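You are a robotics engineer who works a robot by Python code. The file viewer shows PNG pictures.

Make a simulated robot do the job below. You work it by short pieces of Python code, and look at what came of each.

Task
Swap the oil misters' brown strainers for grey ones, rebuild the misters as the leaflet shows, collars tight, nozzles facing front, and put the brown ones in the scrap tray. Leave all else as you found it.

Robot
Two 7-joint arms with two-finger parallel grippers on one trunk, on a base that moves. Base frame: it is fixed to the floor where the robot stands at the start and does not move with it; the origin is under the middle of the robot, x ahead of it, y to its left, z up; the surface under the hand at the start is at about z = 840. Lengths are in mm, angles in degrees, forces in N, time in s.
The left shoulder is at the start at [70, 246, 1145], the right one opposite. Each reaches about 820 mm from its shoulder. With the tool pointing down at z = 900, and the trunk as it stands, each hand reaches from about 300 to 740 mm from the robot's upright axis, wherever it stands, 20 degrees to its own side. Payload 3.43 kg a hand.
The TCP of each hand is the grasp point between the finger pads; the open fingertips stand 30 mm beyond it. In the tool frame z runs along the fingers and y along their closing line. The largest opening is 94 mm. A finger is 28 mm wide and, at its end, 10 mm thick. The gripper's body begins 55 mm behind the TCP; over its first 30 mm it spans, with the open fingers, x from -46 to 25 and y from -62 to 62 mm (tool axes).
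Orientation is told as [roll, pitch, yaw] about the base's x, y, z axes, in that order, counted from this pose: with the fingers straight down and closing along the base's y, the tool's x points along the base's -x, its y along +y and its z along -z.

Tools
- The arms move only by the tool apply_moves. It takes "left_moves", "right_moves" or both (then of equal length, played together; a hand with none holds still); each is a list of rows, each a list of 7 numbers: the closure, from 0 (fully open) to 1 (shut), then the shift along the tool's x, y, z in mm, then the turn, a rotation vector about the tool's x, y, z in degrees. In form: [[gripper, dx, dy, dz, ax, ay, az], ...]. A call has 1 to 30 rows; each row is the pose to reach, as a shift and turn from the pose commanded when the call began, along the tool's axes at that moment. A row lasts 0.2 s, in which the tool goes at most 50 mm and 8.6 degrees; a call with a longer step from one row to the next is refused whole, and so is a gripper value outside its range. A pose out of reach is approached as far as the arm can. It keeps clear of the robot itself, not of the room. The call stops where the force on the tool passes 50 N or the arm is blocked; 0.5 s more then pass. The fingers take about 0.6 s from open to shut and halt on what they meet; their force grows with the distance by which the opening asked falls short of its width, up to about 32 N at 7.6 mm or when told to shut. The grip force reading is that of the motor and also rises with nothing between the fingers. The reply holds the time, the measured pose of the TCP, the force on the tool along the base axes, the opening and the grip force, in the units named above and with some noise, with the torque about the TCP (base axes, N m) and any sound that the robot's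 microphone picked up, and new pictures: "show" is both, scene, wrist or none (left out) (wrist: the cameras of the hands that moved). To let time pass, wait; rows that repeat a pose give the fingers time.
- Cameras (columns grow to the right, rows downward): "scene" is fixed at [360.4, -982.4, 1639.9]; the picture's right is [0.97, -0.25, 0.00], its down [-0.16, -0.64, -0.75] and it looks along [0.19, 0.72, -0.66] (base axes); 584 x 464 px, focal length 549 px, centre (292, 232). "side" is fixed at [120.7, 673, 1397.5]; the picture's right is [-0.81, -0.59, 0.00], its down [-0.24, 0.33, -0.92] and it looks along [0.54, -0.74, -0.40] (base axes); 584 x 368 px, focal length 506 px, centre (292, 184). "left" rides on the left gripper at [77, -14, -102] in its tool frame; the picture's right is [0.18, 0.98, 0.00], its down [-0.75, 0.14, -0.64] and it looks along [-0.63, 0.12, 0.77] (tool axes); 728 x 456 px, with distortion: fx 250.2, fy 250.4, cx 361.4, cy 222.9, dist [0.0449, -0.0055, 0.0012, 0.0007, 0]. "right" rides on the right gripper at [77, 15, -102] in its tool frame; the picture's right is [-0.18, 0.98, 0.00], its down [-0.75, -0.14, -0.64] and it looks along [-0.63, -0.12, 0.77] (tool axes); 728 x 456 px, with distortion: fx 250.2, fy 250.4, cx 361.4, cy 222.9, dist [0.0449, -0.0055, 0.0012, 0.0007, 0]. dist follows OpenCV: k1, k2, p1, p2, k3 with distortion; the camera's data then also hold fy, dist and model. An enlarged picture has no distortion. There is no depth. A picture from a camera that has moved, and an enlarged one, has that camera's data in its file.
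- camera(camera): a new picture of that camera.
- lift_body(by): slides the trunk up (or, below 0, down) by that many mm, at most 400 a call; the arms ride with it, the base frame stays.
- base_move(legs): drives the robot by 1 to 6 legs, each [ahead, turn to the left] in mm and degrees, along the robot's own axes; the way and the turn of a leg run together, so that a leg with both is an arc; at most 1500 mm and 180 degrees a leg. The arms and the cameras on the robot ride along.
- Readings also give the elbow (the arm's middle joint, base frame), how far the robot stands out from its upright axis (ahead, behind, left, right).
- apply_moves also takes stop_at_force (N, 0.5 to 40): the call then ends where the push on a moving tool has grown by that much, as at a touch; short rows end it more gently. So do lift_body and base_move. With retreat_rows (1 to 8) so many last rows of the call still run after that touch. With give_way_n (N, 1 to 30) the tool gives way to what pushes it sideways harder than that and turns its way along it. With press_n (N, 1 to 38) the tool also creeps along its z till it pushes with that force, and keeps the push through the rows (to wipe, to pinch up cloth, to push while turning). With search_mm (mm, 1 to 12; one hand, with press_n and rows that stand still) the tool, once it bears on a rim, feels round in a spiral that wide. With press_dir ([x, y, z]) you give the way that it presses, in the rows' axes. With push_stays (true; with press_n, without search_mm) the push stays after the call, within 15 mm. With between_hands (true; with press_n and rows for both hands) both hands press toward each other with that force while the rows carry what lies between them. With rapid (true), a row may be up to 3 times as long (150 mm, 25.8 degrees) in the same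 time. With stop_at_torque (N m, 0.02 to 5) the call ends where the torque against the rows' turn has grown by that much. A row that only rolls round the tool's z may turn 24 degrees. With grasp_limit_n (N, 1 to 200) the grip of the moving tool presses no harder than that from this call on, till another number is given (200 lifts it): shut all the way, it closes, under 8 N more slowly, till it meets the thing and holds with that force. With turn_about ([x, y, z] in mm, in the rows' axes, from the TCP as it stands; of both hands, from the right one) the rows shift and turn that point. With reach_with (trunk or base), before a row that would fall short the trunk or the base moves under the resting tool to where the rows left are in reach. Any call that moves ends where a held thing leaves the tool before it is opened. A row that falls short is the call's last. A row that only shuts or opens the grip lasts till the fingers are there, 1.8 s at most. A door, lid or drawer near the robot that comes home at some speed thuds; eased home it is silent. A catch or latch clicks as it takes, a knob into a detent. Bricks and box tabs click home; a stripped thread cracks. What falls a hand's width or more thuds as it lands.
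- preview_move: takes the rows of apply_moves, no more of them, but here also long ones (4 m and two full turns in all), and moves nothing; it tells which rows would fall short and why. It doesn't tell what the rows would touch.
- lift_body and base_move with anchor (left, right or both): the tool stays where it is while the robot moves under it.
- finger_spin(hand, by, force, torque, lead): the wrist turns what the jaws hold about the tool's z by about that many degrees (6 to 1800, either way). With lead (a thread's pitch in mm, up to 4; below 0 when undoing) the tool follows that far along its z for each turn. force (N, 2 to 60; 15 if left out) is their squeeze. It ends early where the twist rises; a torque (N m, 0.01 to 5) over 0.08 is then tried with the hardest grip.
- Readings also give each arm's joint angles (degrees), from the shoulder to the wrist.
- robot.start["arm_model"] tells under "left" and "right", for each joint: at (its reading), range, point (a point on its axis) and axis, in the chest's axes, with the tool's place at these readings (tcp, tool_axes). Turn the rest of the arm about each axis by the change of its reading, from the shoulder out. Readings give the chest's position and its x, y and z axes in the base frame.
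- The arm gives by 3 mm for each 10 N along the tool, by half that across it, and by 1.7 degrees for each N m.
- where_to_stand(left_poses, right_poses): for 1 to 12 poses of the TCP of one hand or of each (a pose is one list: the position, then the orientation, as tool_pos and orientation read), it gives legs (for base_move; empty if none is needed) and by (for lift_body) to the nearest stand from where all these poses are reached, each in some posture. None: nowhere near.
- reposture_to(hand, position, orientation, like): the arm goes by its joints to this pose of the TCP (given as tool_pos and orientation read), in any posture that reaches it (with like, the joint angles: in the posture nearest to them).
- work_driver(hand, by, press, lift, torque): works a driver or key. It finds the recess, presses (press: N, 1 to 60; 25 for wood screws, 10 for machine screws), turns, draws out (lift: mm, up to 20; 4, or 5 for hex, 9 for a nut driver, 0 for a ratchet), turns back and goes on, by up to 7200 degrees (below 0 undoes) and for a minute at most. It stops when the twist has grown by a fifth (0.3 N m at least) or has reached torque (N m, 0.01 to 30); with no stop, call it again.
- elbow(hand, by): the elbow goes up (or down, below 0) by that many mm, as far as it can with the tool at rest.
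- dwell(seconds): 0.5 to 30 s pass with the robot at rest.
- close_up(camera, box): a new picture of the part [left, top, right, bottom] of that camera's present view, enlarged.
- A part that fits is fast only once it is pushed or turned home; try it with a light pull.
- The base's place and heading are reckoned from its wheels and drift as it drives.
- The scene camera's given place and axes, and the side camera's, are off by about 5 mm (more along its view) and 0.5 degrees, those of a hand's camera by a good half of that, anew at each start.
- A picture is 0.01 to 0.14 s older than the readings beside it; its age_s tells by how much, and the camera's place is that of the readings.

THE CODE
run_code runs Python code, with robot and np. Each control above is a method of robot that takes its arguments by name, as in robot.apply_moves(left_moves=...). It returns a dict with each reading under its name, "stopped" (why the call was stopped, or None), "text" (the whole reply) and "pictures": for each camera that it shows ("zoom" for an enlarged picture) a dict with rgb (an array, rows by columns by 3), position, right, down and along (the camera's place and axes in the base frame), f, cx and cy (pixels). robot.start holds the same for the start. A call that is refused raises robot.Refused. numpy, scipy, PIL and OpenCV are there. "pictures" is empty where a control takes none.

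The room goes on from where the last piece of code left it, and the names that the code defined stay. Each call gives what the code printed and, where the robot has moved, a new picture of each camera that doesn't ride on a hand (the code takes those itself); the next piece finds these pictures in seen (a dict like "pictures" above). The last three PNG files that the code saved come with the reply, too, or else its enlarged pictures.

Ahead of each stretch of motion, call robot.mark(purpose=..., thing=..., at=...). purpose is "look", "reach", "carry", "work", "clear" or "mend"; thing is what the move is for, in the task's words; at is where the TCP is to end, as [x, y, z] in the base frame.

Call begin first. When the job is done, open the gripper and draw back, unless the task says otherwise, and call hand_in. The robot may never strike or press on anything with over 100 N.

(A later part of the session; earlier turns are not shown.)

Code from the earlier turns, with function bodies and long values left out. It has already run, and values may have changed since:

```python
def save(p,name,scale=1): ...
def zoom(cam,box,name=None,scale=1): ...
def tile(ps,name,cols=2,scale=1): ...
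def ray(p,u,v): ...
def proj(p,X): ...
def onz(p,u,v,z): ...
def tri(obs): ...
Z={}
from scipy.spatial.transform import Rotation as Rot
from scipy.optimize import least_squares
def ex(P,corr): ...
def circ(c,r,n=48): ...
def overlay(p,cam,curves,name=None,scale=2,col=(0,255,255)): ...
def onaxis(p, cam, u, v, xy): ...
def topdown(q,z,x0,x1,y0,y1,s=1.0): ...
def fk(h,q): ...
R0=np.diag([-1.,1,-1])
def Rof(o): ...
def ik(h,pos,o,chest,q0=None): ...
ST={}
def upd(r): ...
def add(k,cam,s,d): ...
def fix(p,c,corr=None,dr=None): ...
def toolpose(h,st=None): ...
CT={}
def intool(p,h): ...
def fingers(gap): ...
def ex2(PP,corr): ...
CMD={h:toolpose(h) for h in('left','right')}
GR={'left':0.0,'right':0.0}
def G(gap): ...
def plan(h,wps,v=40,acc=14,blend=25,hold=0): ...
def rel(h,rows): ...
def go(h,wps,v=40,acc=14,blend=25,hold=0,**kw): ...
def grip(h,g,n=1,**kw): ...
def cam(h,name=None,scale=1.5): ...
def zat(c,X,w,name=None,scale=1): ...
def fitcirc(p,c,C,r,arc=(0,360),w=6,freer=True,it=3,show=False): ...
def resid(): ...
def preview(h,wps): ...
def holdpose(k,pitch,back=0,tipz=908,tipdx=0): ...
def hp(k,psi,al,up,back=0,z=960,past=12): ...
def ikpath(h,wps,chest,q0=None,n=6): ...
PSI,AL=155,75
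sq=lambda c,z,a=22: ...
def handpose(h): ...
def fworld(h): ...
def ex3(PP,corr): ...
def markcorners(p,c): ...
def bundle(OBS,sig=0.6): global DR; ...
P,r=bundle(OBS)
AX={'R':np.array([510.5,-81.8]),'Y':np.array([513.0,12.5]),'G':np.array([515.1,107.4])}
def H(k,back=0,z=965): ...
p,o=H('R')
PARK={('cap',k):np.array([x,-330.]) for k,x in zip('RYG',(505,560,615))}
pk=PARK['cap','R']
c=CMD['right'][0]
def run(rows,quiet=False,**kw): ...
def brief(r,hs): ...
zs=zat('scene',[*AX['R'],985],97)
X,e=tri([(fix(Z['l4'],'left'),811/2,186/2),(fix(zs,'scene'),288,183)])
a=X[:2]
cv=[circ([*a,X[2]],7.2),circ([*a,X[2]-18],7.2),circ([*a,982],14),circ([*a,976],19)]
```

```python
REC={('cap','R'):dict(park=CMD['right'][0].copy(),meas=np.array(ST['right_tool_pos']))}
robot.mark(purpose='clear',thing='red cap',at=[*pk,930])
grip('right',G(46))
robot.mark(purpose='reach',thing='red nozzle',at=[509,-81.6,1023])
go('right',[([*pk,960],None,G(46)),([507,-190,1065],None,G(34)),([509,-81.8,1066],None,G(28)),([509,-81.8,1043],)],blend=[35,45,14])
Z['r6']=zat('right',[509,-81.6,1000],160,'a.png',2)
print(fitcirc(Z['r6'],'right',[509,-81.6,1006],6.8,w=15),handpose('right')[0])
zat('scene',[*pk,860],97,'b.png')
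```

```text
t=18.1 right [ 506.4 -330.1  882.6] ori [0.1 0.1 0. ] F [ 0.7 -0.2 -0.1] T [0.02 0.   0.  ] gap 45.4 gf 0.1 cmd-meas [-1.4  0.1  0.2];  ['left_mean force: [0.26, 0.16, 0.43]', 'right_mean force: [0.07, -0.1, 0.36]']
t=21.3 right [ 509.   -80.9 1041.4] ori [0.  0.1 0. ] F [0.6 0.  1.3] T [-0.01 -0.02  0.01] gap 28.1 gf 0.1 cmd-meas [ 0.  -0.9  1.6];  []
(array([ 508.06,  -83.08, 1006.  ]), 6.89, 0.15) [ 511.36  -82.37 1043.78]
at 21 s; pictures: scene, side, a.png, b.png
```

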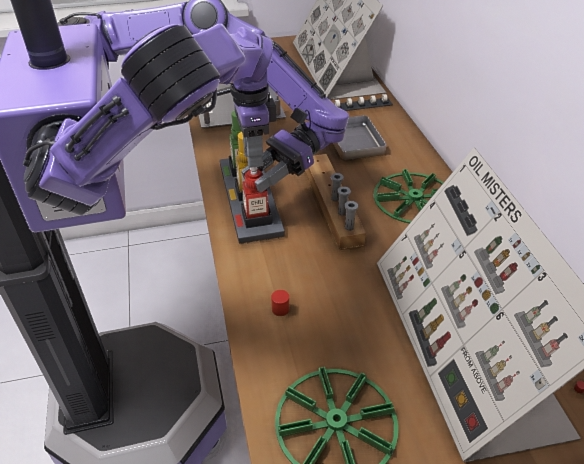

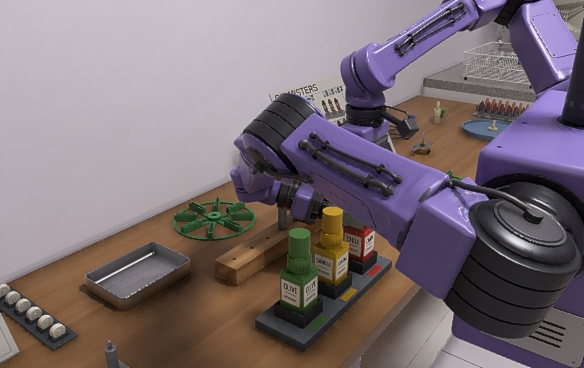

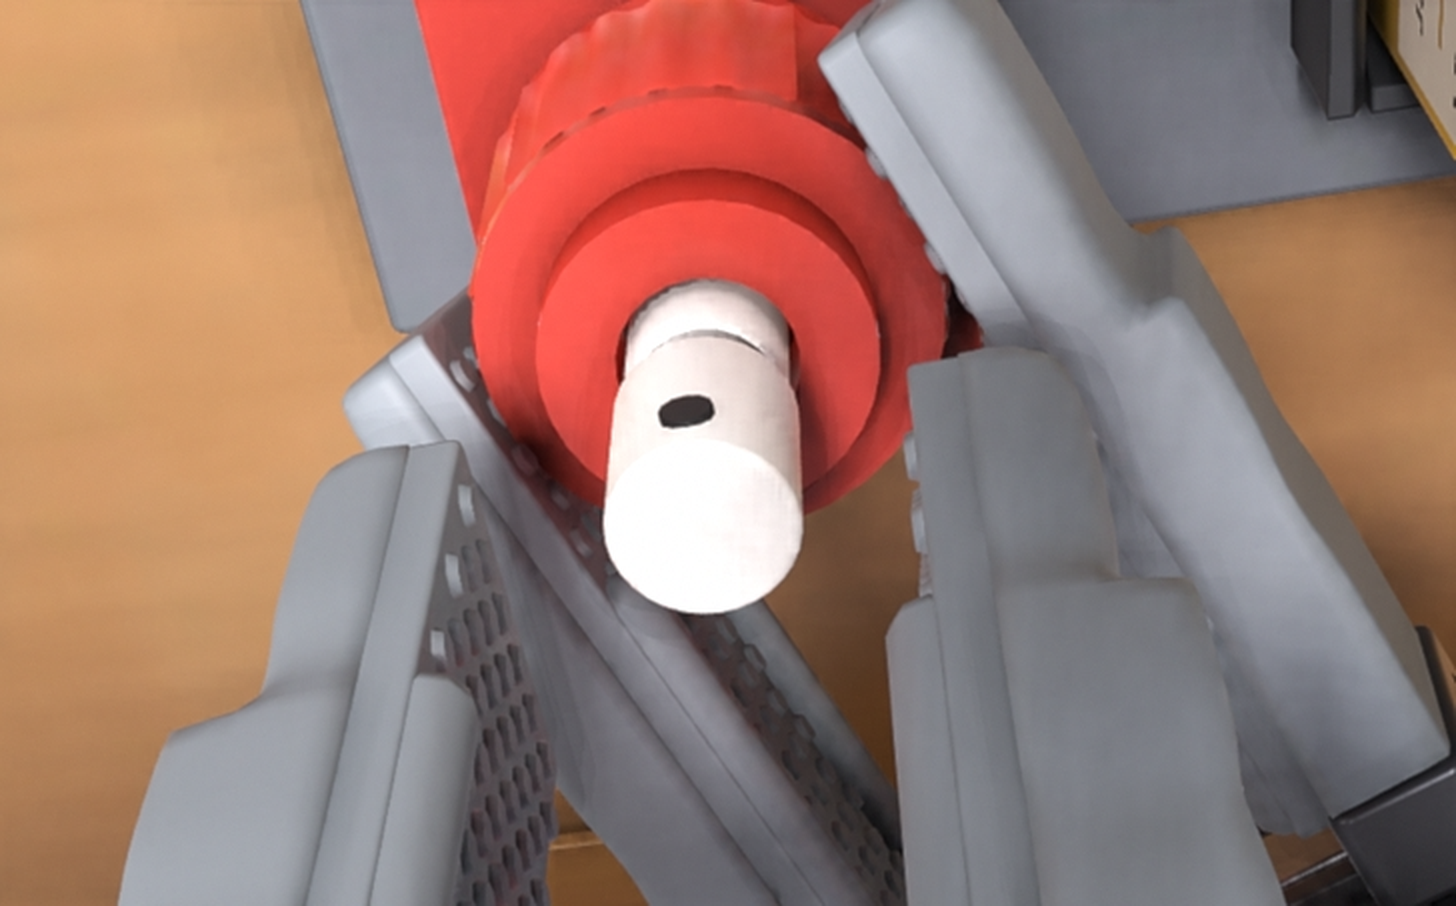

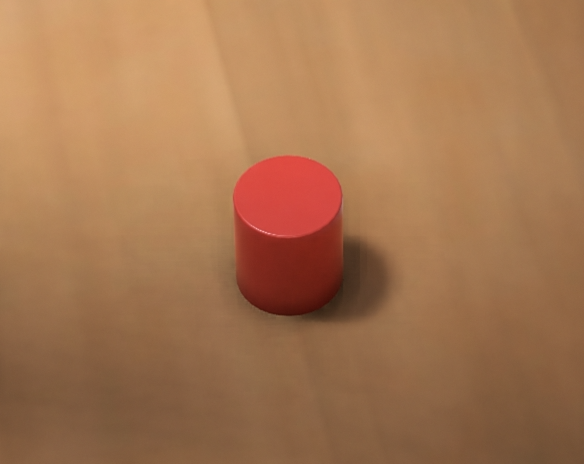

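```python
import time
print(handpose('right')[0])
r=upd(robot.dwell(seconds=0.5)); brief(r,['right','left'])
Z['r6']=zat('right',[509,-81.6,1000],160)
print(fitcirc(Z['r6'],'right',[509,-81.6,1006],6.8,w=15),handpose('right')[0])
print(fitcirc(Z['r6'],'right',[509,-81.6,982],13,arc=(80,280),w=10))
Z['l5']=zat('left',[*AX['R'],995],260)
print(fitcirc(Z['l5'],'left',[508,-81.6,1006],6.8,w=8),handpose('left')[0])
overlay(Z['l5'],'left',fworld('right')+[circ([508.5,-81.7,1006],7)],'a.png')
```

```text
[ 511.36  -82.37 1043.78]
t=21.8 right [ 509.1  -81.  1041.4] ori [0.  0.1 0. ] F [-0.4  0.8  0. ] T [ 0.01  0.01 -0.04] gap 28.1 gf 0.0 cmd-meas [-0.1 -0.8  1.6]; left [526.3 -74.1 970.5] ori [ 0.3 74.9 25.3] F [ 0.3 -0.6 -0.6] T [ 0.    0.01 -0.04] gap 36.8 gf 31.9 cmd-meas [ 0.5  0.1 -0.8];  ['left_mean force: [-0.25, 0.31, 0.52]', 'right_mean force: [-0.34, 0.05, -0.44]']
(array([ 510.95,  -83.7 , 1006.  ]), 7.44, 0.21) [ 511.56  -82.43 1043.78]
(array([508.34, -83.11, 982.  ]), 13.01, 0.02)
(array([ 507.92,  -81.83, 1006.  ]), 6.79, 0.14) [526.53 -73.08 970.5 ]
at 22 s; pictures: scene, side, a.png
```

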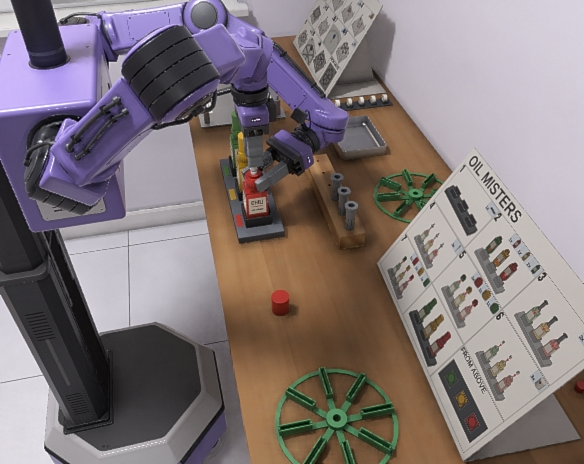

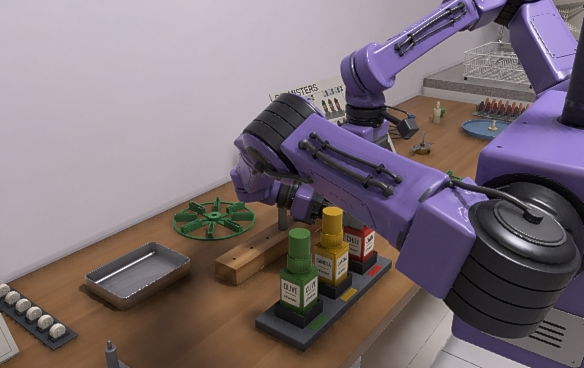

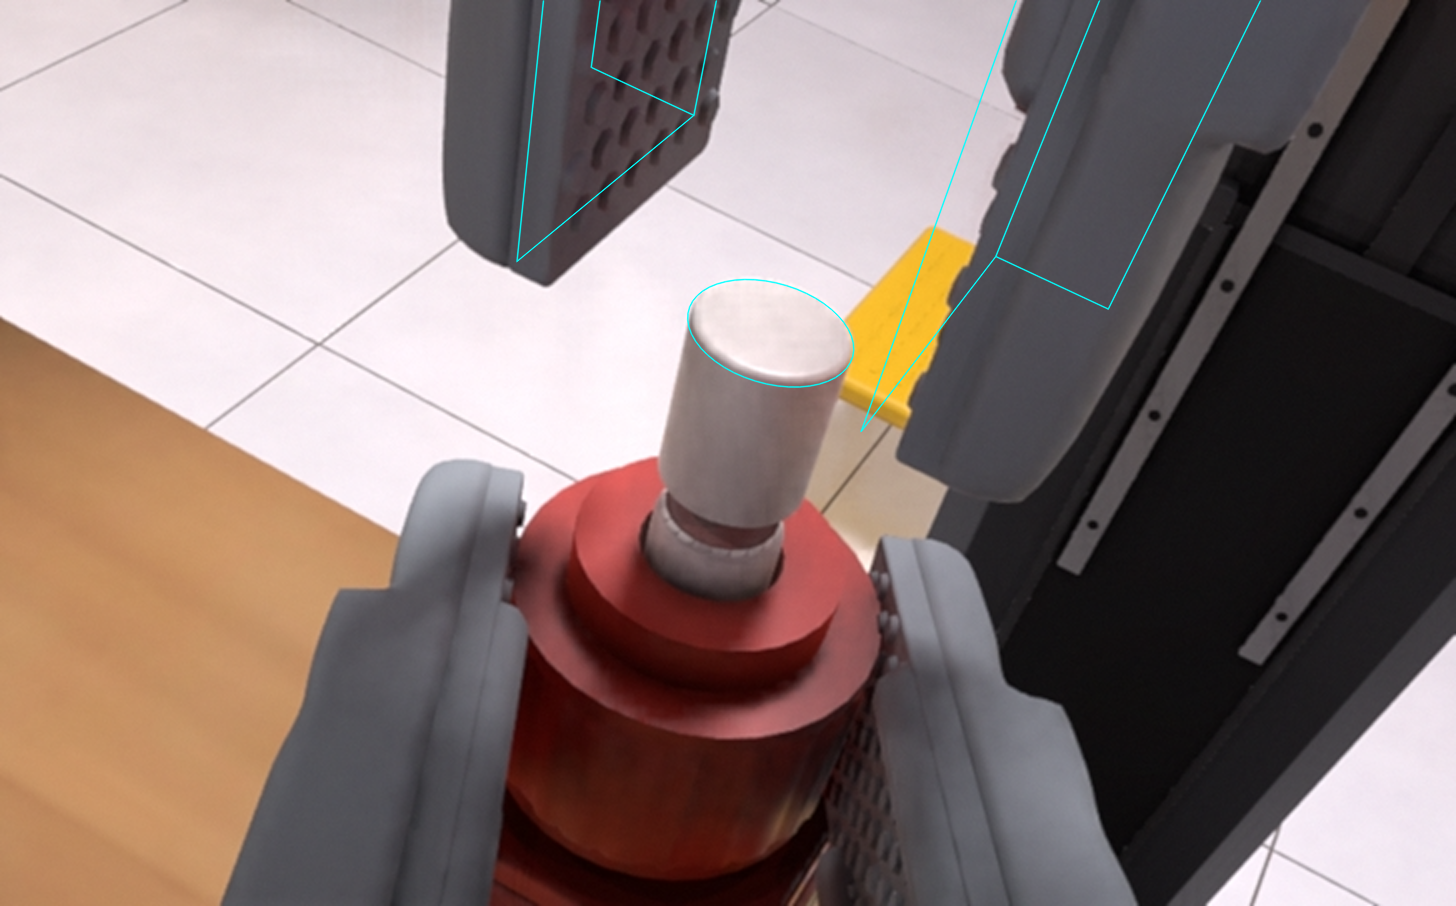

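```python
def hp_of(p,h):
    M=np.c_[p['right'],p['down'],p['along']]@CT[h][1].T
    return np.array(p['position'])-M@CT[h][0],M
Z['r7']=zoom('right',[230,0,630,250])
tp={'r3':([513,-82,1052.6],[0,.1,0]),'r4':([513.1,-80.3,1018],[0,.1,0]),'r5':([511.4,-81.1,1026.4],[0,.2,0]),'r7':([509.1,-81,1041.4],[0,.1,0])}
for k,(t,o) in tp.items():
    a,M=hp_of(Z[k],'right'); mc=markcorners(Z[k],'right'); q=fix(Z[k],'right')
    C,rr,e=fitcirc(Z[k],'right',P['capY'],16.8,w=8); mc['capY']=proj(q,C)[0]
    f=least_squares(lambda d:np.concatenate([proj(q,P[n]-d)[0]-uv for n,uv in mc.items()]),np.zeros(3),loss='soft_l1',f_scale=.3)
    print(k,'cam-derived',a,Rot.from_matrix(M@R0.T).as_euler('xyz',degrees=True),'reading',t,'vision',a+f.x,'rms',f.fun.std().round(2),len(mc))
save(Z['r7'],'a.png',1.5)
```

```text
r3 cam-derived [ 513.9   -81.95 1052.76] [-0.02  0.1  -0.17] reading [513, -82, 1052.6] vision [ 513.73  -81.91 1053.47] rms 0.24 13
r4 cam-derived [ 513.99  -81.89 1019.24] [ 0.05  0.11 -0.14] reading [513.1, -80.3, 1018] vision [ 513.04  -81.4  1019.52] rms 0.21 13
r5 cam-derived [ 513.5   -82.74 1027.65] [ 0.03  0.1  -0.16] reading [511.4, -81.1, 1026.4] vision [ 512.18  -82.55 1027.27] rms 0.38 13
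r7 cam-derived [ 511.56  -82.43 1043.78] [-0.05  0.02 -0.12] reading [509.1, -81, 1041.4] vision [ 510.45  -81.83 1042.8 ] rms 0.56 13
at 22 s; pictures: a.png
```

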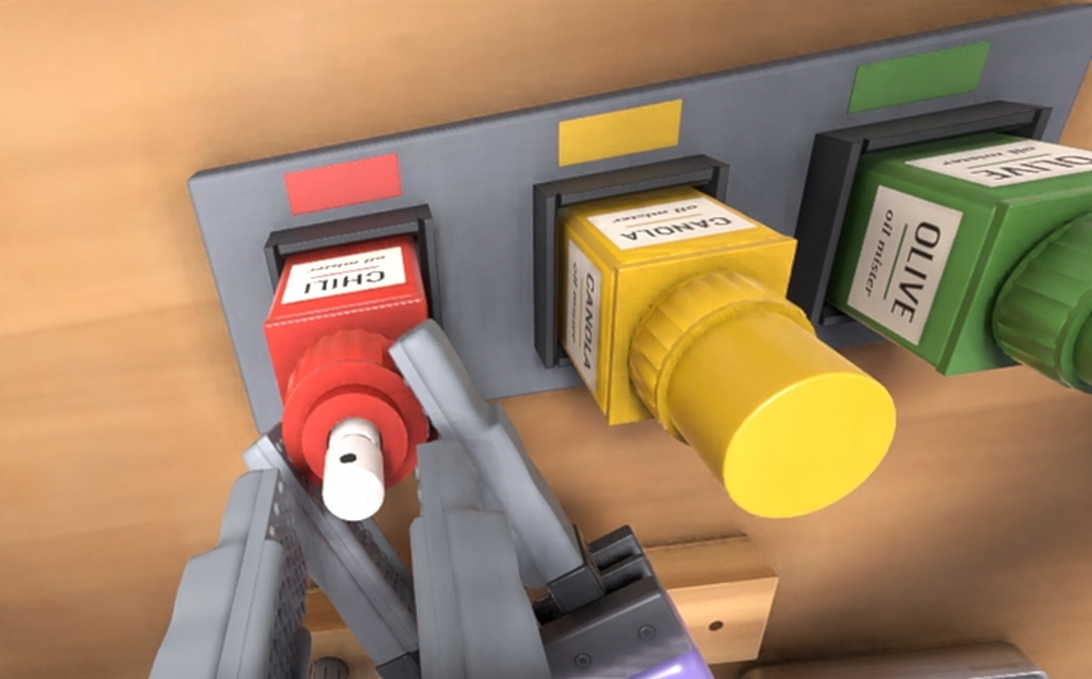

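```python
def intool_xy(p,h,C):
    t,M=hp_of(p,h); return (np.array(C)-t)
robot.mark(purpose='reach',thing='red nozzle',at=[507,-82.8,1023])
go('right',[([506.8,-82.8,1023.5],None,G(22))],v=15)
grip('right',1.0)
Z['nozR_held0']=zoom('right',[290,110,420,230]); Z['l6']=zat('left',[*AX['R'],995],260)
c=CMD['right'][0].copy(); REC['noz','R']=dict(cmd=c,meas=np.array(ST['right_tool_pos']))
robot.mark(purpose='work',thing='red nozzle',at=(c+[0,0,16]).tolist())
go('right',[(c+[0,0,16],)],v=5,stop_at_force=30)
tile([Z['nozR_held0'],Z['l6'],zoom('right',[290,110,420,230]),zat('left',[*AX['R'],995],260)],'a.png')
```

```text
t=23.2 right [ 507.   -83.3 1022.5] ori [0.  0.1 0. ] F [-0.2 -0.2  0.7] T [-0.02  0.02  0.01] gap 21.4 gf 0.0 cmd-meas [-0.2  0.5  1. ];  []
t=23.8 right [ 507.   -82.9 1022.6] ori [0.  0.1 0. ] F [-0.1  2.3  0.5] T [ 0.   -0.01  0.  ] gap 12.9 gf 32.0 cmd-meas [-0.2  0.1  0.9];  ['left_mean force: [0.42, -0.21, 0.25]', 'right_mean force: [-0.32, 0.71, 0.49]']
t=25.4 right [ 507.7  -81.7 1039.4] ori [0.  0.1 0. ] F [-0.4  0.7 -0.3] T [-0.01  0.02  0.  ] gap 12.9 gf 32.4 cmd-meas [-0.9 -1.1  0.1];  ['heard: pop']
at 25 s; pictures: scene, side, a.png
```

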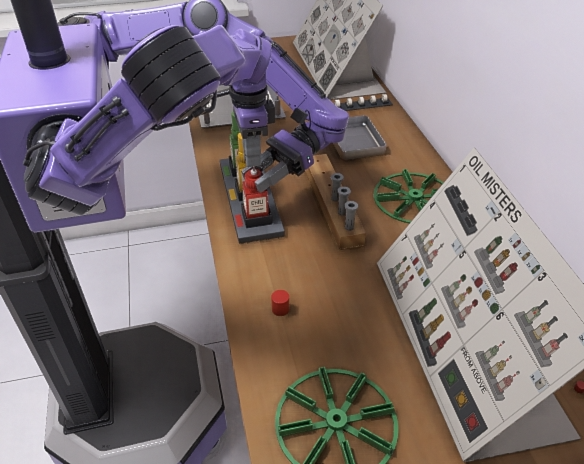

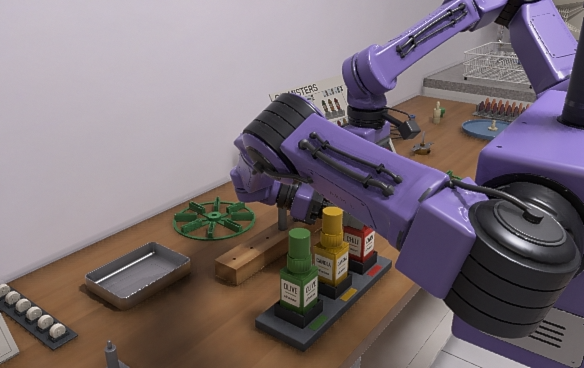

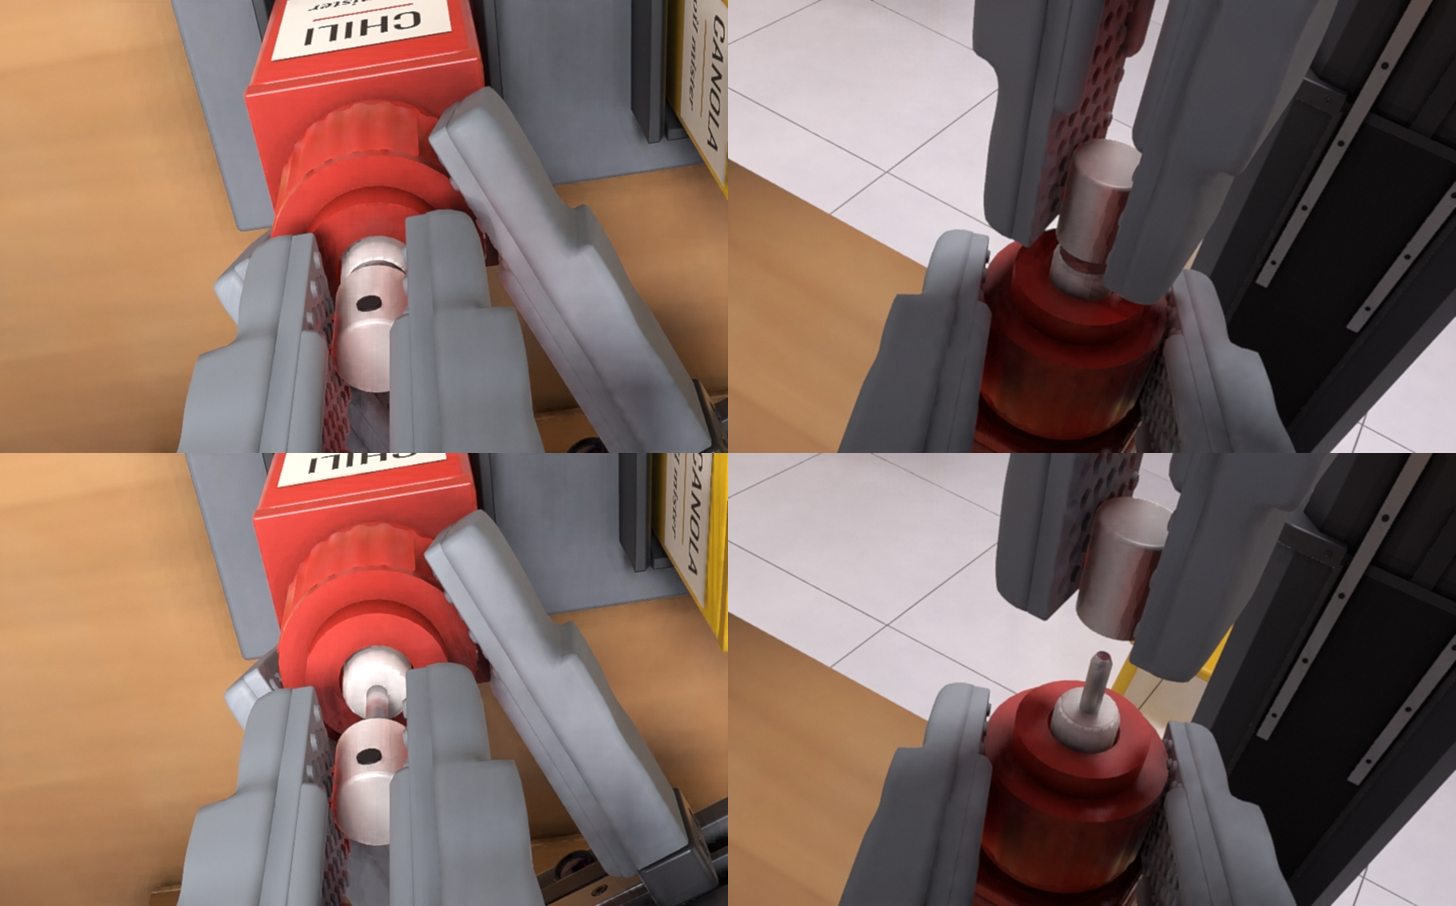

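```python
pk=PARK['noz','R']; c=CMD['right'][0]
AX['Y']=np.array([512.5,12.6]); AX['G']=np.array([514.5,107.5])
robot.mark(purpose='carry',thing='red nozzle',at=[*pk,875])
rr=plan('right',[([c[0],c[1],1058],),([505,-190,1045],),([*pk,960],),([*pk,882],)],blend=[12,50,40])
pl=[(CMD['left'][0],CMD['left'][1],G(54))]*2; GR['left']=G(54)
pl+=plan('left',[H('R',70),(*H('Y',70),G(58)),H('Y',25)],blend=15,v=32)
run({'right':rr,'left':pl})
go('right',[([*pk,870],)],v=3,stop_at_force=3)
zl=zat('left',[*AX['Y'],985],300)
C,rr_,e=fitcirc(zl,'left',[*AX['Y'],1012],16.8,w=10); print(C,rr_,e,handpose('left')[0])
tile([overlay(zl,'left',[circ([*AX['Y'],1012],16.8),circ([*AX['Y'],977],19)],scale=1),zoom('right',[290,110,420,230]),zat('scene',[*pk,870],97)],'a.png')
```

```text
t=28.0 right [ 505.6 -262.7  880.6] ori [0.  0.1 0. ] F [0.7 0.1 0.5] T [-0.01 -0.03  0.02] gap 12.8 gf 32.5 cmd-meas [-0.6 -2.3  1.4]; left [549.3  30.2 976.6] ori [ 0.4 74.8 25.5] F [-0.2 -0.2 -0.4] T [0.   0.04 0.02] gap 58.1 gf 0.1 cmd-meas [ 0.8 -0.  -0.5];  []
t=29.6 right [ 505.5 -263.   871.9] ori [0.  0.1 0. ] F [-0.6 -0.9  0. ] T [-0.04  0.05 -0.03] gap 12.8 gf 32.0 cmd-meas [-0.5 -2.  -0. ];  ["stopped in row 4 (right hand): the force on the tool changed by as much as was asked; the commanded pose now lies on the row's line, as far along as t"]
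[ 511.14   14.55 1012.  ] 16.25 0.12 [549.47  30.67 976.2 ]
at 30 s; pictures: scene, side, a.png
```

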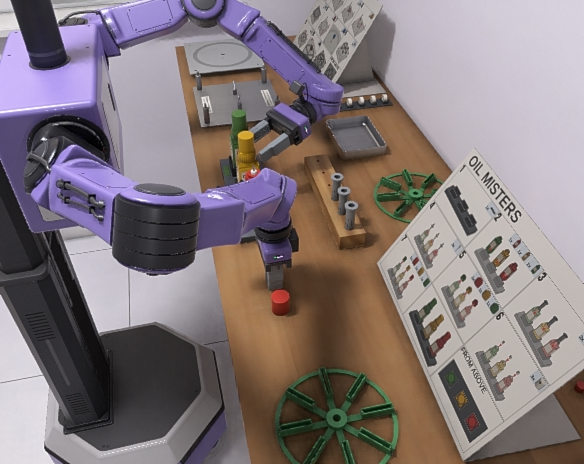

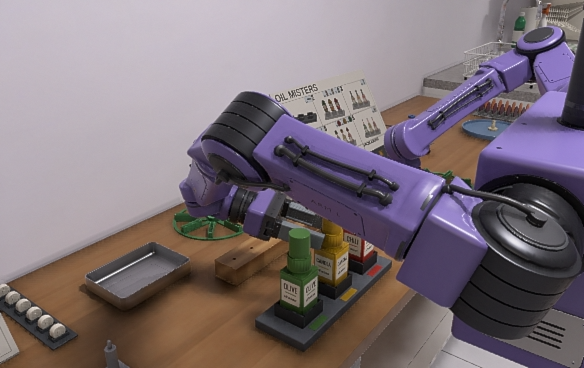

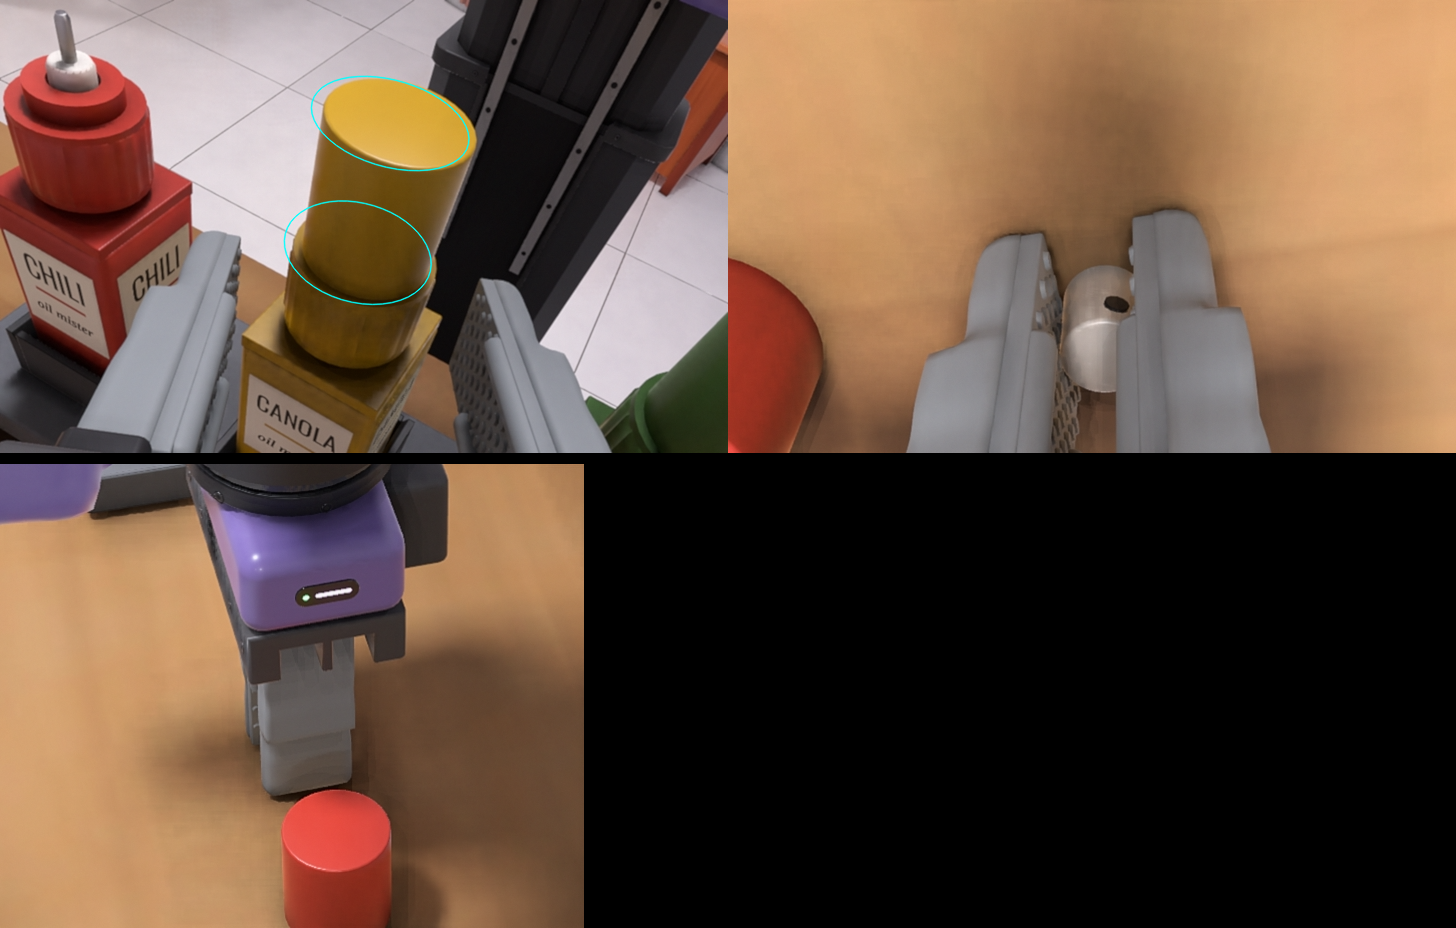

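```python
REC['noz','R'].update(park=CMD['right'][0].copy(),pmeas=np.array(ST['right_tool_pos']))
robot.mark(purpose='clear',thing='red nozzle',at=[*pk,920])
grip('right',G(26))
AX['Y']=np.array([511.2,13.2])
robot.mark(purpose='reach',thing='yellow cap',at=[*AX['Y'],1019])
rr=plan('right',[([*pk,950],None,G(26)),([505,-160,1068],None,G(40)),([*AX['Y'],1070],None,G(50)),([*AX['Y'],1050],)],blend=[30,45,14])
pl=plan('left',[(*H('Y',0),G(52))],v=15); pl+=[(pl[-1][0],pl[-1][1],1.0)]*3
run({'right':rr,'left':pl})
def meas(h,C,r,w=120,arc=(0,360),sw=15,name=None):
    """circle centre relative to the hand, from its own camera"""
    z=zat(h,C,w); best=None
    for dx,dy in((0,0),(-2.5,0),(2.5,0),(0,2),(0,-2)):
        try: o=fitcirc(z,h,np.array(C)+[dx,dy,0],r,arc=arc,w=sw)
        except Exception as e: continue
        sc=o[2]+.2*abs(o[1]-r)
        if best is None or sc<best[0]: best=(sc,o)
    Cc,rr,e=best[1]; t,M=hp_of(z,h); cam0=fix(z,h)['position']
    Cs=cam0+(Cc-cam0)*r/rr
    print('circle',Cc,'r',rr,'e',e,'rel hand',Cc-t,'| scaled to r',Cs-t,'hand',t)
    im=overlay(z,h,[circ(Cc,rr)],name,scale=1)
    return Cc-t,im
d,im=meas('right',[*AX['Y'],1012],16.8,w=160)
tile([im,zat('scene',[*pk,860],97)],'a.png')
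```

```text
t=30.1 right [ 505.6 -263.1  871.7] ori [0.  0.1 0. ] F [0.3 0.  0. ] T [0.03 0.03 0.  ] gap 26.6 gf 0.2 cmd-meas [-0.6 -1.9  0.2];  ['left_mean force: [-0.27, 0.02, -0.16]', 'right_mean force: [0.05, -0.12, 0.4]']
t=33.3 right [ 510.5   13.6 1050. ] ori [-0.3  0.1 -0.1] F [-0.1 -0.1  0.9] T [ 0.04 -0.02 -0.01] gap 49.7 gf 0.1 cmd-meas [ 0.7 -0.4  0. ]; left [527.1  19.5 972.4] ori [ 0.2 74.6 25.2] F [2.  2.1 4.4] T [ 0.03 -0.04 -0.02] gap 37.0 gf 31.9 cmd-meas [-0.1  1.  -2.7];  []
circle [ 513.37   10.2  1012.  ] r 16.63 e 0.05 rel hand [  1.02  -2.33 -39.56] | scaled to r [  1.86  -2.53 -41.  ] hand [ 512.35   12.52 1051.56]
at 33 s; pictures: scene, side, a.png
```

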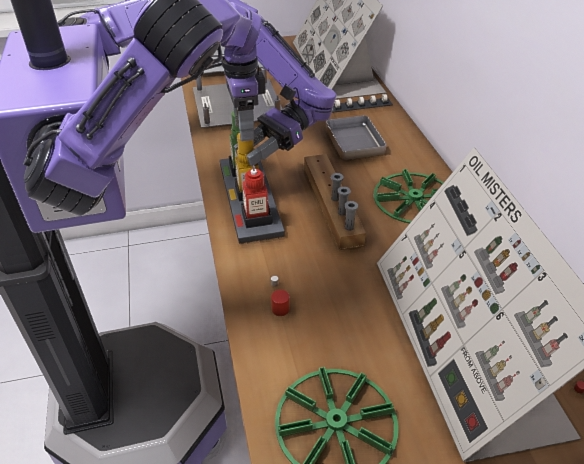

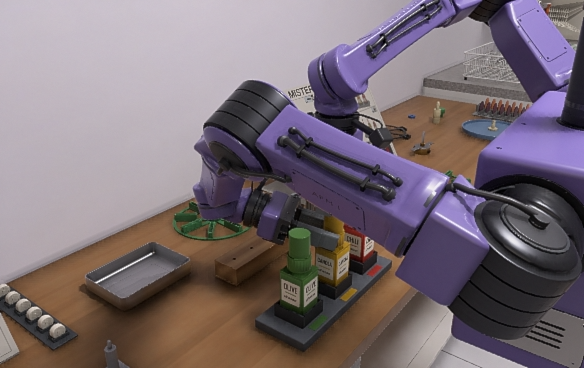

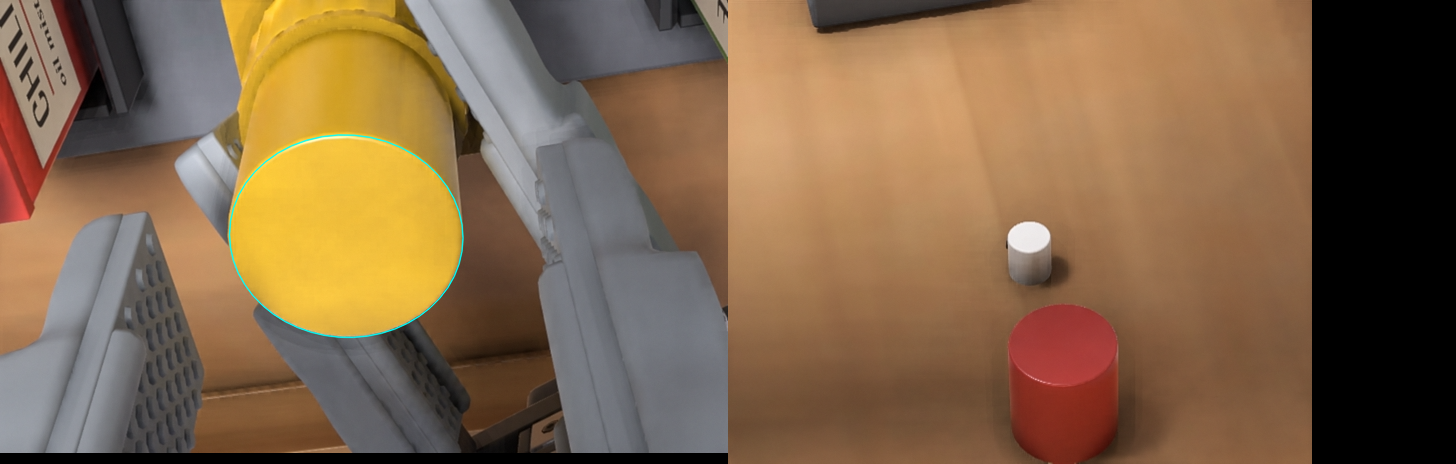

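```python
def pull(part,k,xy,z,opengap,dz,name,**kw):
    robot.mark(purpose='reach',thing=name,at=[*xy,z])
    go('right',[([*xy,z],None,G(opengap))],v=18)
    grip('right',1.0,**kw)
    c=CMD['right'][0].copy(); REC[part,k]=dict(cmd=c,meas=np.array(ST['right_tool_pos']))
    robot.mark(purpose='work',thing=name,at=(c+[0,0,dz]).tolist())
    return go('right',[(c+[0,0,dz],)],v=6,stop_at_force=30)
def park(part,k,zup,zdown,name):
    pk=PARK[part,k]; c=CMD['right'][0]
    robot.mark(purpose='carry',thing=name,at=[*pk,zdown])
    return plan('right',[([c[0],c[1],zup],),([(c[0]+pk[0])/2,-170,zup-5],),([*pk,965],),([*pk,zdown+6],)],blend=[16,55,40])
def setdown(part,k,zdown,opengap,name):
    pk=PARK[part,k]
    go('right',[([*pk,zdown-3],)],v=2.5,stop_at_force=2.5)
    REC[part,k].update(park=CMD['right'][0].copy(),pmeas=np.array(ST['right_tool_pos']))
    robot.mark(purpose='clear',thing=name,at=[*pk,930])
    grip('right',G(opengap))
xy=CMD['right'][0][:2]+[1.2,-2.2]
r=pull('cap','Y',xy,1019,46,12,'yellow cap')
assert 'pop' in r['text'] and not r['stopped']
run({'right':park('cap','Y',1074,883.5,'yellow cap')})
setdown('cap','Y',883.5,46,'yellow cap')
zl=zat('left',[*AX['Y'],990],200); print(fitcirc(zl,'left',[511,12,1006],6.8,w=14))
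tile([zl,zoom('right',[260,90,460,230])],'a.png')
```

```text
t=34.3 right [ 512.8   11.8 1020.7] ori [ 0.   0.  -0.2] F [1.5 0.7 2.7] T [ 0.09 -0.03 -0.03] gap 46.3 gf 0.0 cmd-meas [-0.4 -0.8 -1.7];  []
t=35.3 right [ 512.6   11.7 1020.6] ori [ 0.1 -0.2 -0.1] F [0.2 0.  3. ] T [-0.06 -0.01 -0.01] gap 32.7 gf 32.3 cmd-meas [-0.2 -0.7 -1.6];  ['left_mean force: [2.2, 2.13, 3.9]', 'right_mean force: [-0.02, -0.09, 2.7]']
t=36.5 right [ 510.4   12.4 1031. ] ori [ 0.1 -0.2 -0.1] F [0.1 0.1 0.1] T [ 0.01  0.04 -0.01] gap 32.7 gf 32.0 cmd-meas [ 2.  -1.4  0. ];  ['heard: pop']
t=40.2 right [ 558.5 -329.1  889.1] ori [0.  0.1 0. ] F [ 0.4 -0.3 -0.6] T [-0.01 -0.03 -0.03] gap 32.7 gf 32.0 cmd-meas [ 1.5 -0.9  0.4];  []
t=41.6 right [ 560.6 -330.2  883.7] ori [0. 0. 0.] F [0.5 0.2 0.4] T [-0.03 -0.01  0.01] gap 32.7 gf 31.5 cmd-meas [-0.6  0.2  0. ];  ["stopped in row 4 (right hand): the force on the tool changed by as much as was asked; the commanded pose now lies on the row's line, as far along as t"]
t=42.2 right [ 560.7 -330.3  883.5] ori [0. 0. 0.] F [-0.6  0.3  0.2] T [-0.04  0.01  0.02] gap 46.3 gf 0.1 cmd-meas [-0.7  0.3  0.2];  ['left_mean force: [0.76, 0.35, 0.3]', 'right_mean force: [-0.04, -0.05, 0.11]']
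(array([ 509.97,   13.34, 1006.  ]), 6.81, 0.04)
at 42 s; pictures: scene, side, a.png
```

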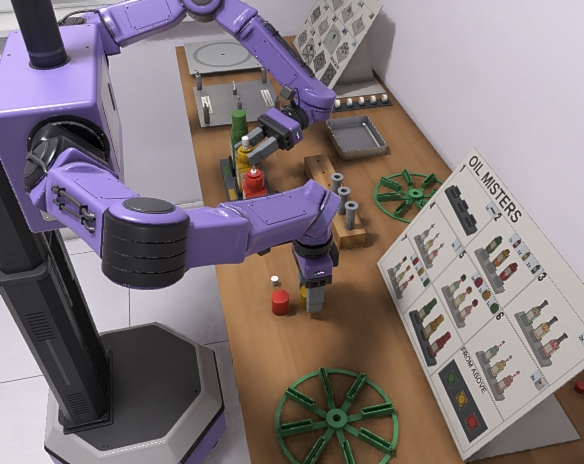

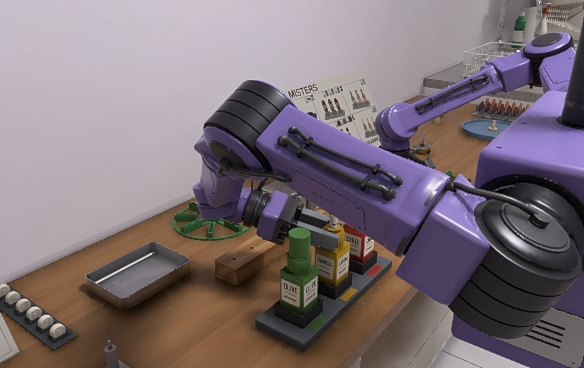

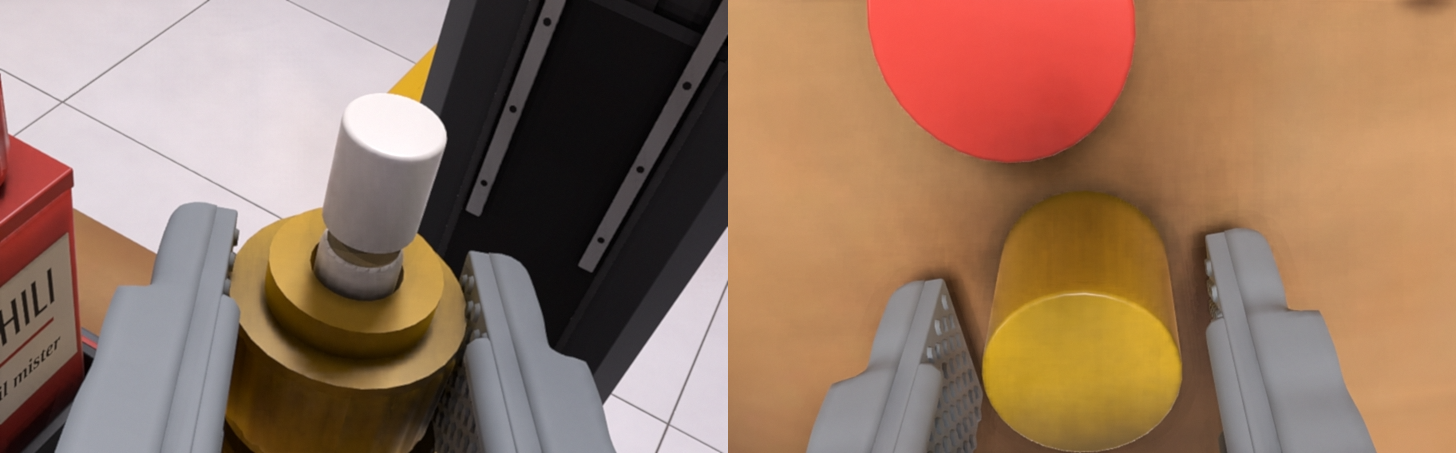

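```python
def comeback(xy,z,gap,name,zend,zup=1066):
    c=CMD['right'][0]
    robot.mark(purpose='reach',thing=name,at=[*xy,zend])
    return plan('right',[([c[0],c[1],965],),([(c[0]+xy[0])/2,-170,zup],None,G(gap)),([*xy,zup],),([*xy,z],)],blend=[40,50,14])
run({'right':comeback([509,12.4],1043,28,'yellow nozzle',1024)})
d,im=meas('right',[510,12.5,982],13,w=130,arc=(80,280),sw=10)
d2,im2=meas('right',[510,12.5,1006],6.85,w=130,sw=10)
tile([im,im2],'a.png')
```

```text
t=45.6 right [ 508.5   10.8 1044.5] ori [-0.3  0.  -0.1] F [ 0.4  0.  -0.6] T [-0.02  0.   -0.01] gap 28.5 gf 0.0 cmd-meas [ 0.5  1.6 -1.5];  []
circle [509.55  10.85 982.  ] r 13.0 e 0.03 rel hand [ -0.19   1.72 -63.05] | scaled to r [ -0.19   1.72 -63.05] hand [ 509.74    9.14 1045.05]
circle [ 510.17   13.84 1006.  ] r 6.76 e 0.16 rel hand [  0.43   4.7  -39.05] | scaled to r [  1.53   4.54 -40.91] hand [ 509.74    9.14 1045.05]
at 46 s; pictures: scene, side, a.png
```

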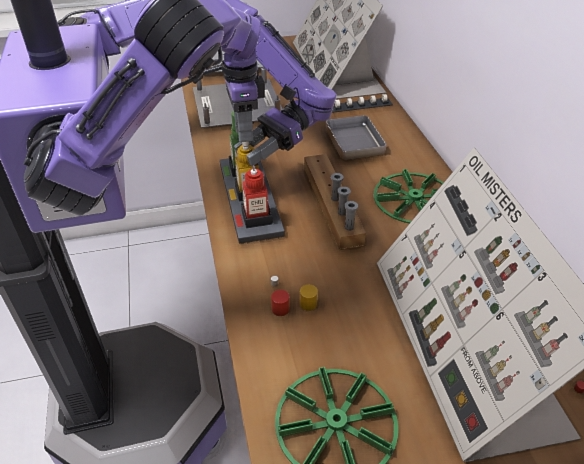

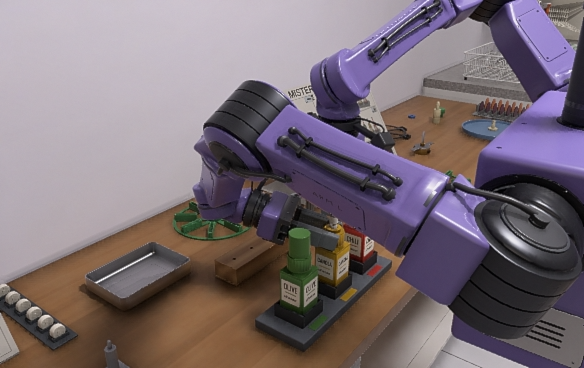

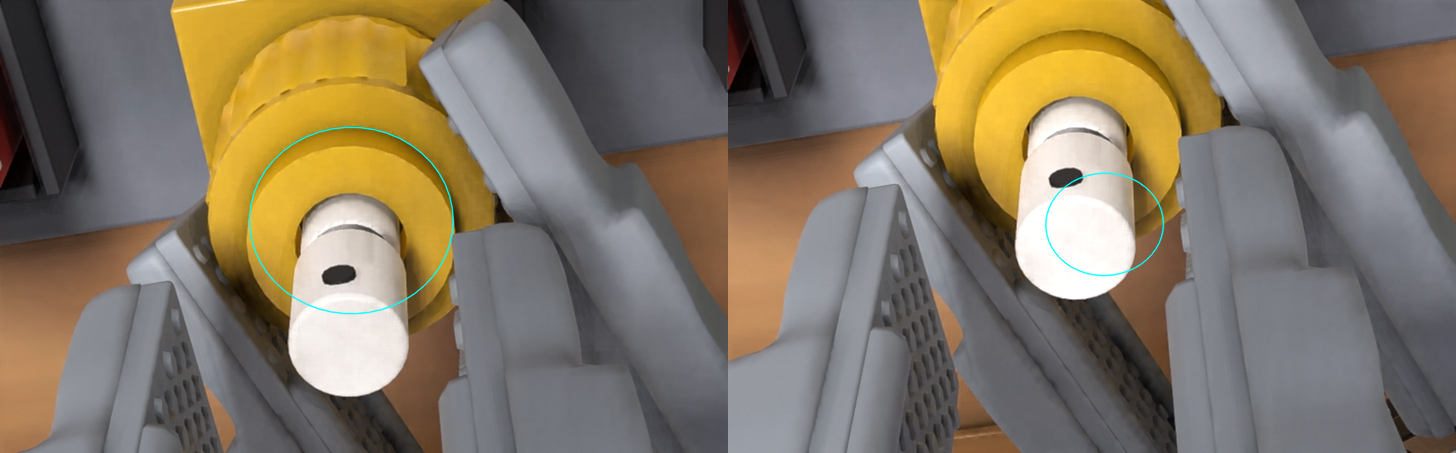

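```python
z=zat('right',[510,12.5,1006],130); C0=onz(fix(z,'right'),347,247,1006); print(C0)
d2,im2=meas('right',C0,6.85,w=130,sw=5,arc=(-110,110))
d,im=meas('right',[*C0[:2],982],13,w=130,arc=(80,280),sw=4)
tile([im,im2],'a.png')
```

```text
[ 512.43    9.99 1006.  ]
circle [ 512.77    9.99 1006.  ] r 6.97 e 0.03 rel hand [  3.03   0.86 -39.05] | scaled to r [  1.56   1.13 -36.64] hand [ 509.74    9.14 1045.05]
circle [514.87   9.99 982.  ] r 13.15 e 0.06 rel hand [  5.13   0.86 -63.05] | scaled to r [  4.13   1.04 -61.18] hand [ 509.74    9.14 1045.05]
at 46 s; pictures: a.png
```

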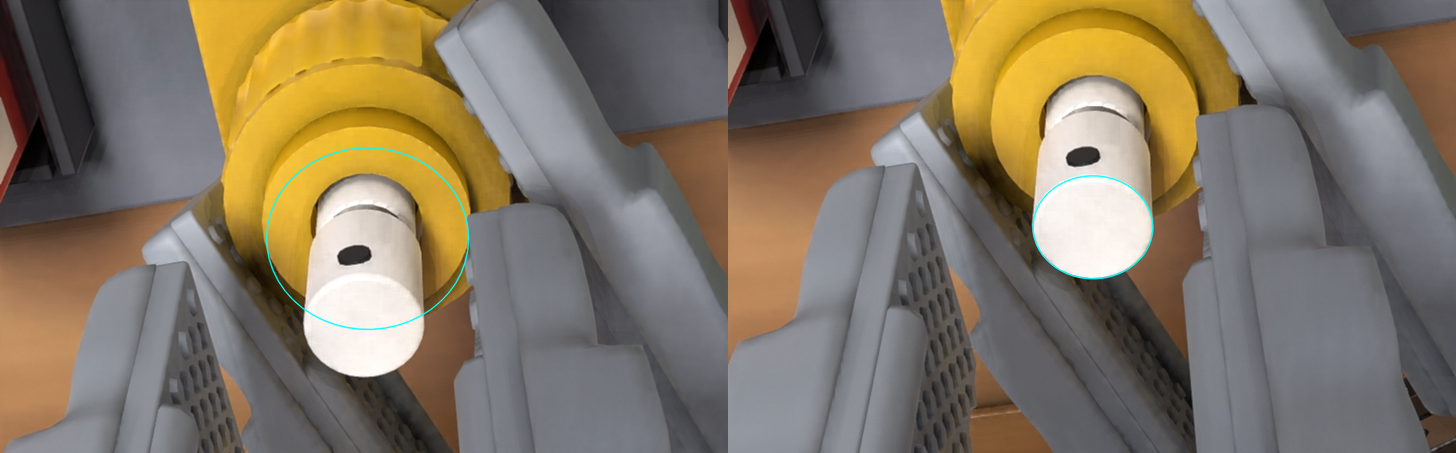

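```python
z=Z['nozR_held0']; t,M=hp_of(z,'right'); C0=onz(fix(z,'right'),372,357,1006)
o=fitcirc(z,'right',C0,7,arc=[(-110,10),(130,230)],w=5,freer=False); print(t,C0,o,o[0]-t)
z6=Z['r6']; C0=onz(fix(z6,'right'),703/2,526/2,1006); o6=fitcirc(z6,'right',C0,7,arc=(-110,110),w=4); print(o6,hp_of(z6,'right')[0])
tile([overlay(z,'right',[circ(o[0],7),circ([*t[:2],1006],7)],scale=1),overlay(z6,'right',[circ(o6[0],7)],scale=1)],'a.png')
```

```text
[ 508.12  -82.79 1023.95] [ 510.4   -83.79 1006.  ] (array([ 510.48,  -82.95, 1006.  ]), 7.0, 0.06) [  2.36  -0.15 -17.95]
(array([ 511.55,  -83.84, 1006.  ]), 7.0, 0.0) [ 511.56  -82.43 1043.78]
at 46 s; pictures: a.png
```

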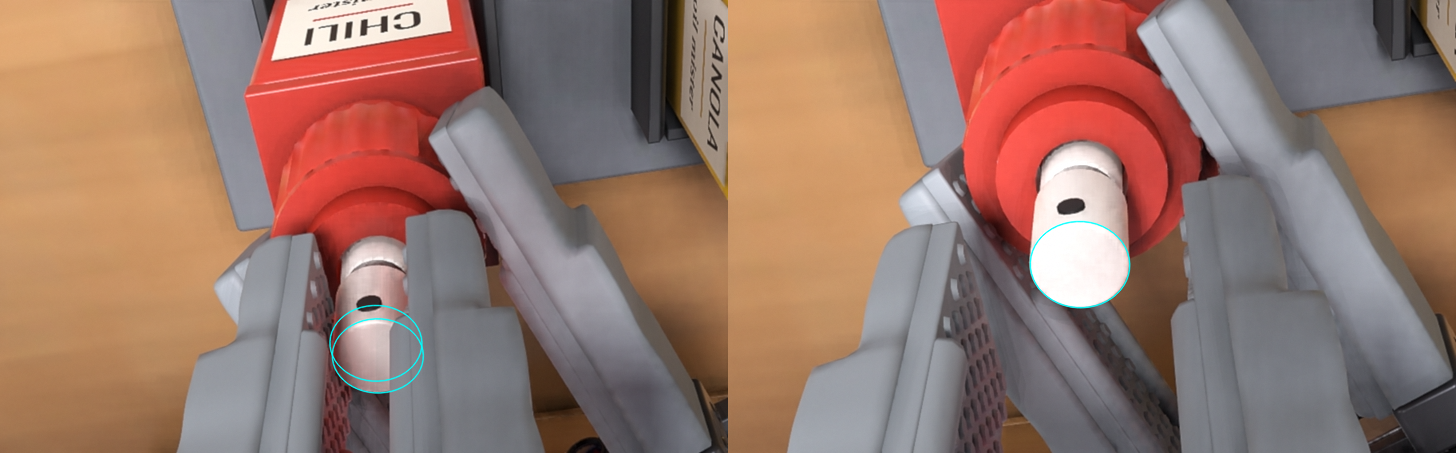

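```python
r=pull('noz','Y',[510.4,11.9],1025,22,16,'yellow nozzle')
assert 'pop' in r['text'] and not r['stopped']
ims=[zoom('right',[290,110,420,230])]
rr=park('noz','Y',1060,875,'yellow nozzle')
pl=[(CMD['left'][0],CMD['left'][1],G(54))]*2; GR['left']=G(54)
AX['G']=np.array([513.5,107.8])
pl+=plan('left',[H('Y',70),(*H('G',70),G(58)),(*H('G',0,964),G(52))],blend=15,v=32)
run({'right':rr,'left':pl},grasp_limit_n=12)
ims.append(zoom('right',[290,110,420,230]))
setdown('noz','Y',875,26,'yellow nozzle')
ims.append(zoom('right',[290,110,420,230])); ims.append(zat('left',[*AX['G'],985],300))
tile(ims,'a.png')
```

```text
t=47.0 right [ 509.2   12.  1025.6] ori [-0.3  0.  -0.1] F [-0.5  0.8 -0.2] T [ 0.02 -0.02  0.01] gap 22.0 gf 0.2 cmd-meas [ 1.2 -0.1 -0.6];  []
t=47.5 right [ 509.2   12.4 1025.8] ori [-0.3  0.  -0.1] F [-0.7  1.   1.3] T [-0.02  0.01  0.  ] gap 13.2 gf 32.1 cmd-meas [ 1.2 -0.5 -0.8];  ['left_mean force: [0.81, -0.24, 0.55]', 'right_mean force: [-0.31, 0.87, 0.35]']
t=48.5 right [ 509.7   11.9 1041.1] ori [-0.3  0.  -0.1] F [0.3 0.3 0.3] T [ 0.01  0.   -0.03] gap 13.2 gf 31.8 cmd-meas [ 0.7  0.  -0.1];  ['heard: pop']
t=51.8 right [ 559.  -264.6  881.1] ori [-0.3  0.  -0.1] F [-0.2  0.7  0.4] T [ 0.03 -0.01  0.04] gap 13.5 gf 13.9 cmd-meas [ 1.  -0.4 -0.1]; left [530.3 115.5 971.4] ori [ 0.1 74.8 24.9] F [0.9 0.2 0.4] T [ 0.02  0.02 -0.02] gap 52.3 gf 0.0 cmd-meas [-1.  -0.4 -2.7];  []
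t=53.3 right [ 560.3 -265.1  874.5] ori [-0.3  0.  -0.1] F [ 0.7 -0.1  0.3] T [-0.05  0.    0.03] gap 13.5 gf 14.2 cmd-meas [-0.3  0.1 -0. ];  ["stopped in row 4 (right hand): the force on the tool changed by as much as was asked; the commanded pose now lies on the row's line, as far along as t"]
t=53.8 right [ 560.4 -265.1  874.3] ori [-0.3  0.  -0.1] F [ 0.  -0.2  0.3] T [ 0.   -0.01  0.  ] gap 26.4 gf 0.0 cmd-meas [-0.4  0.1  0.2];  ['left_mean force: [0.14, 0.19, 0.34]', 'right_mean force: [0.01, -0.09, 0.34]']
at 54 s; pictures: scene, side, a.png
```

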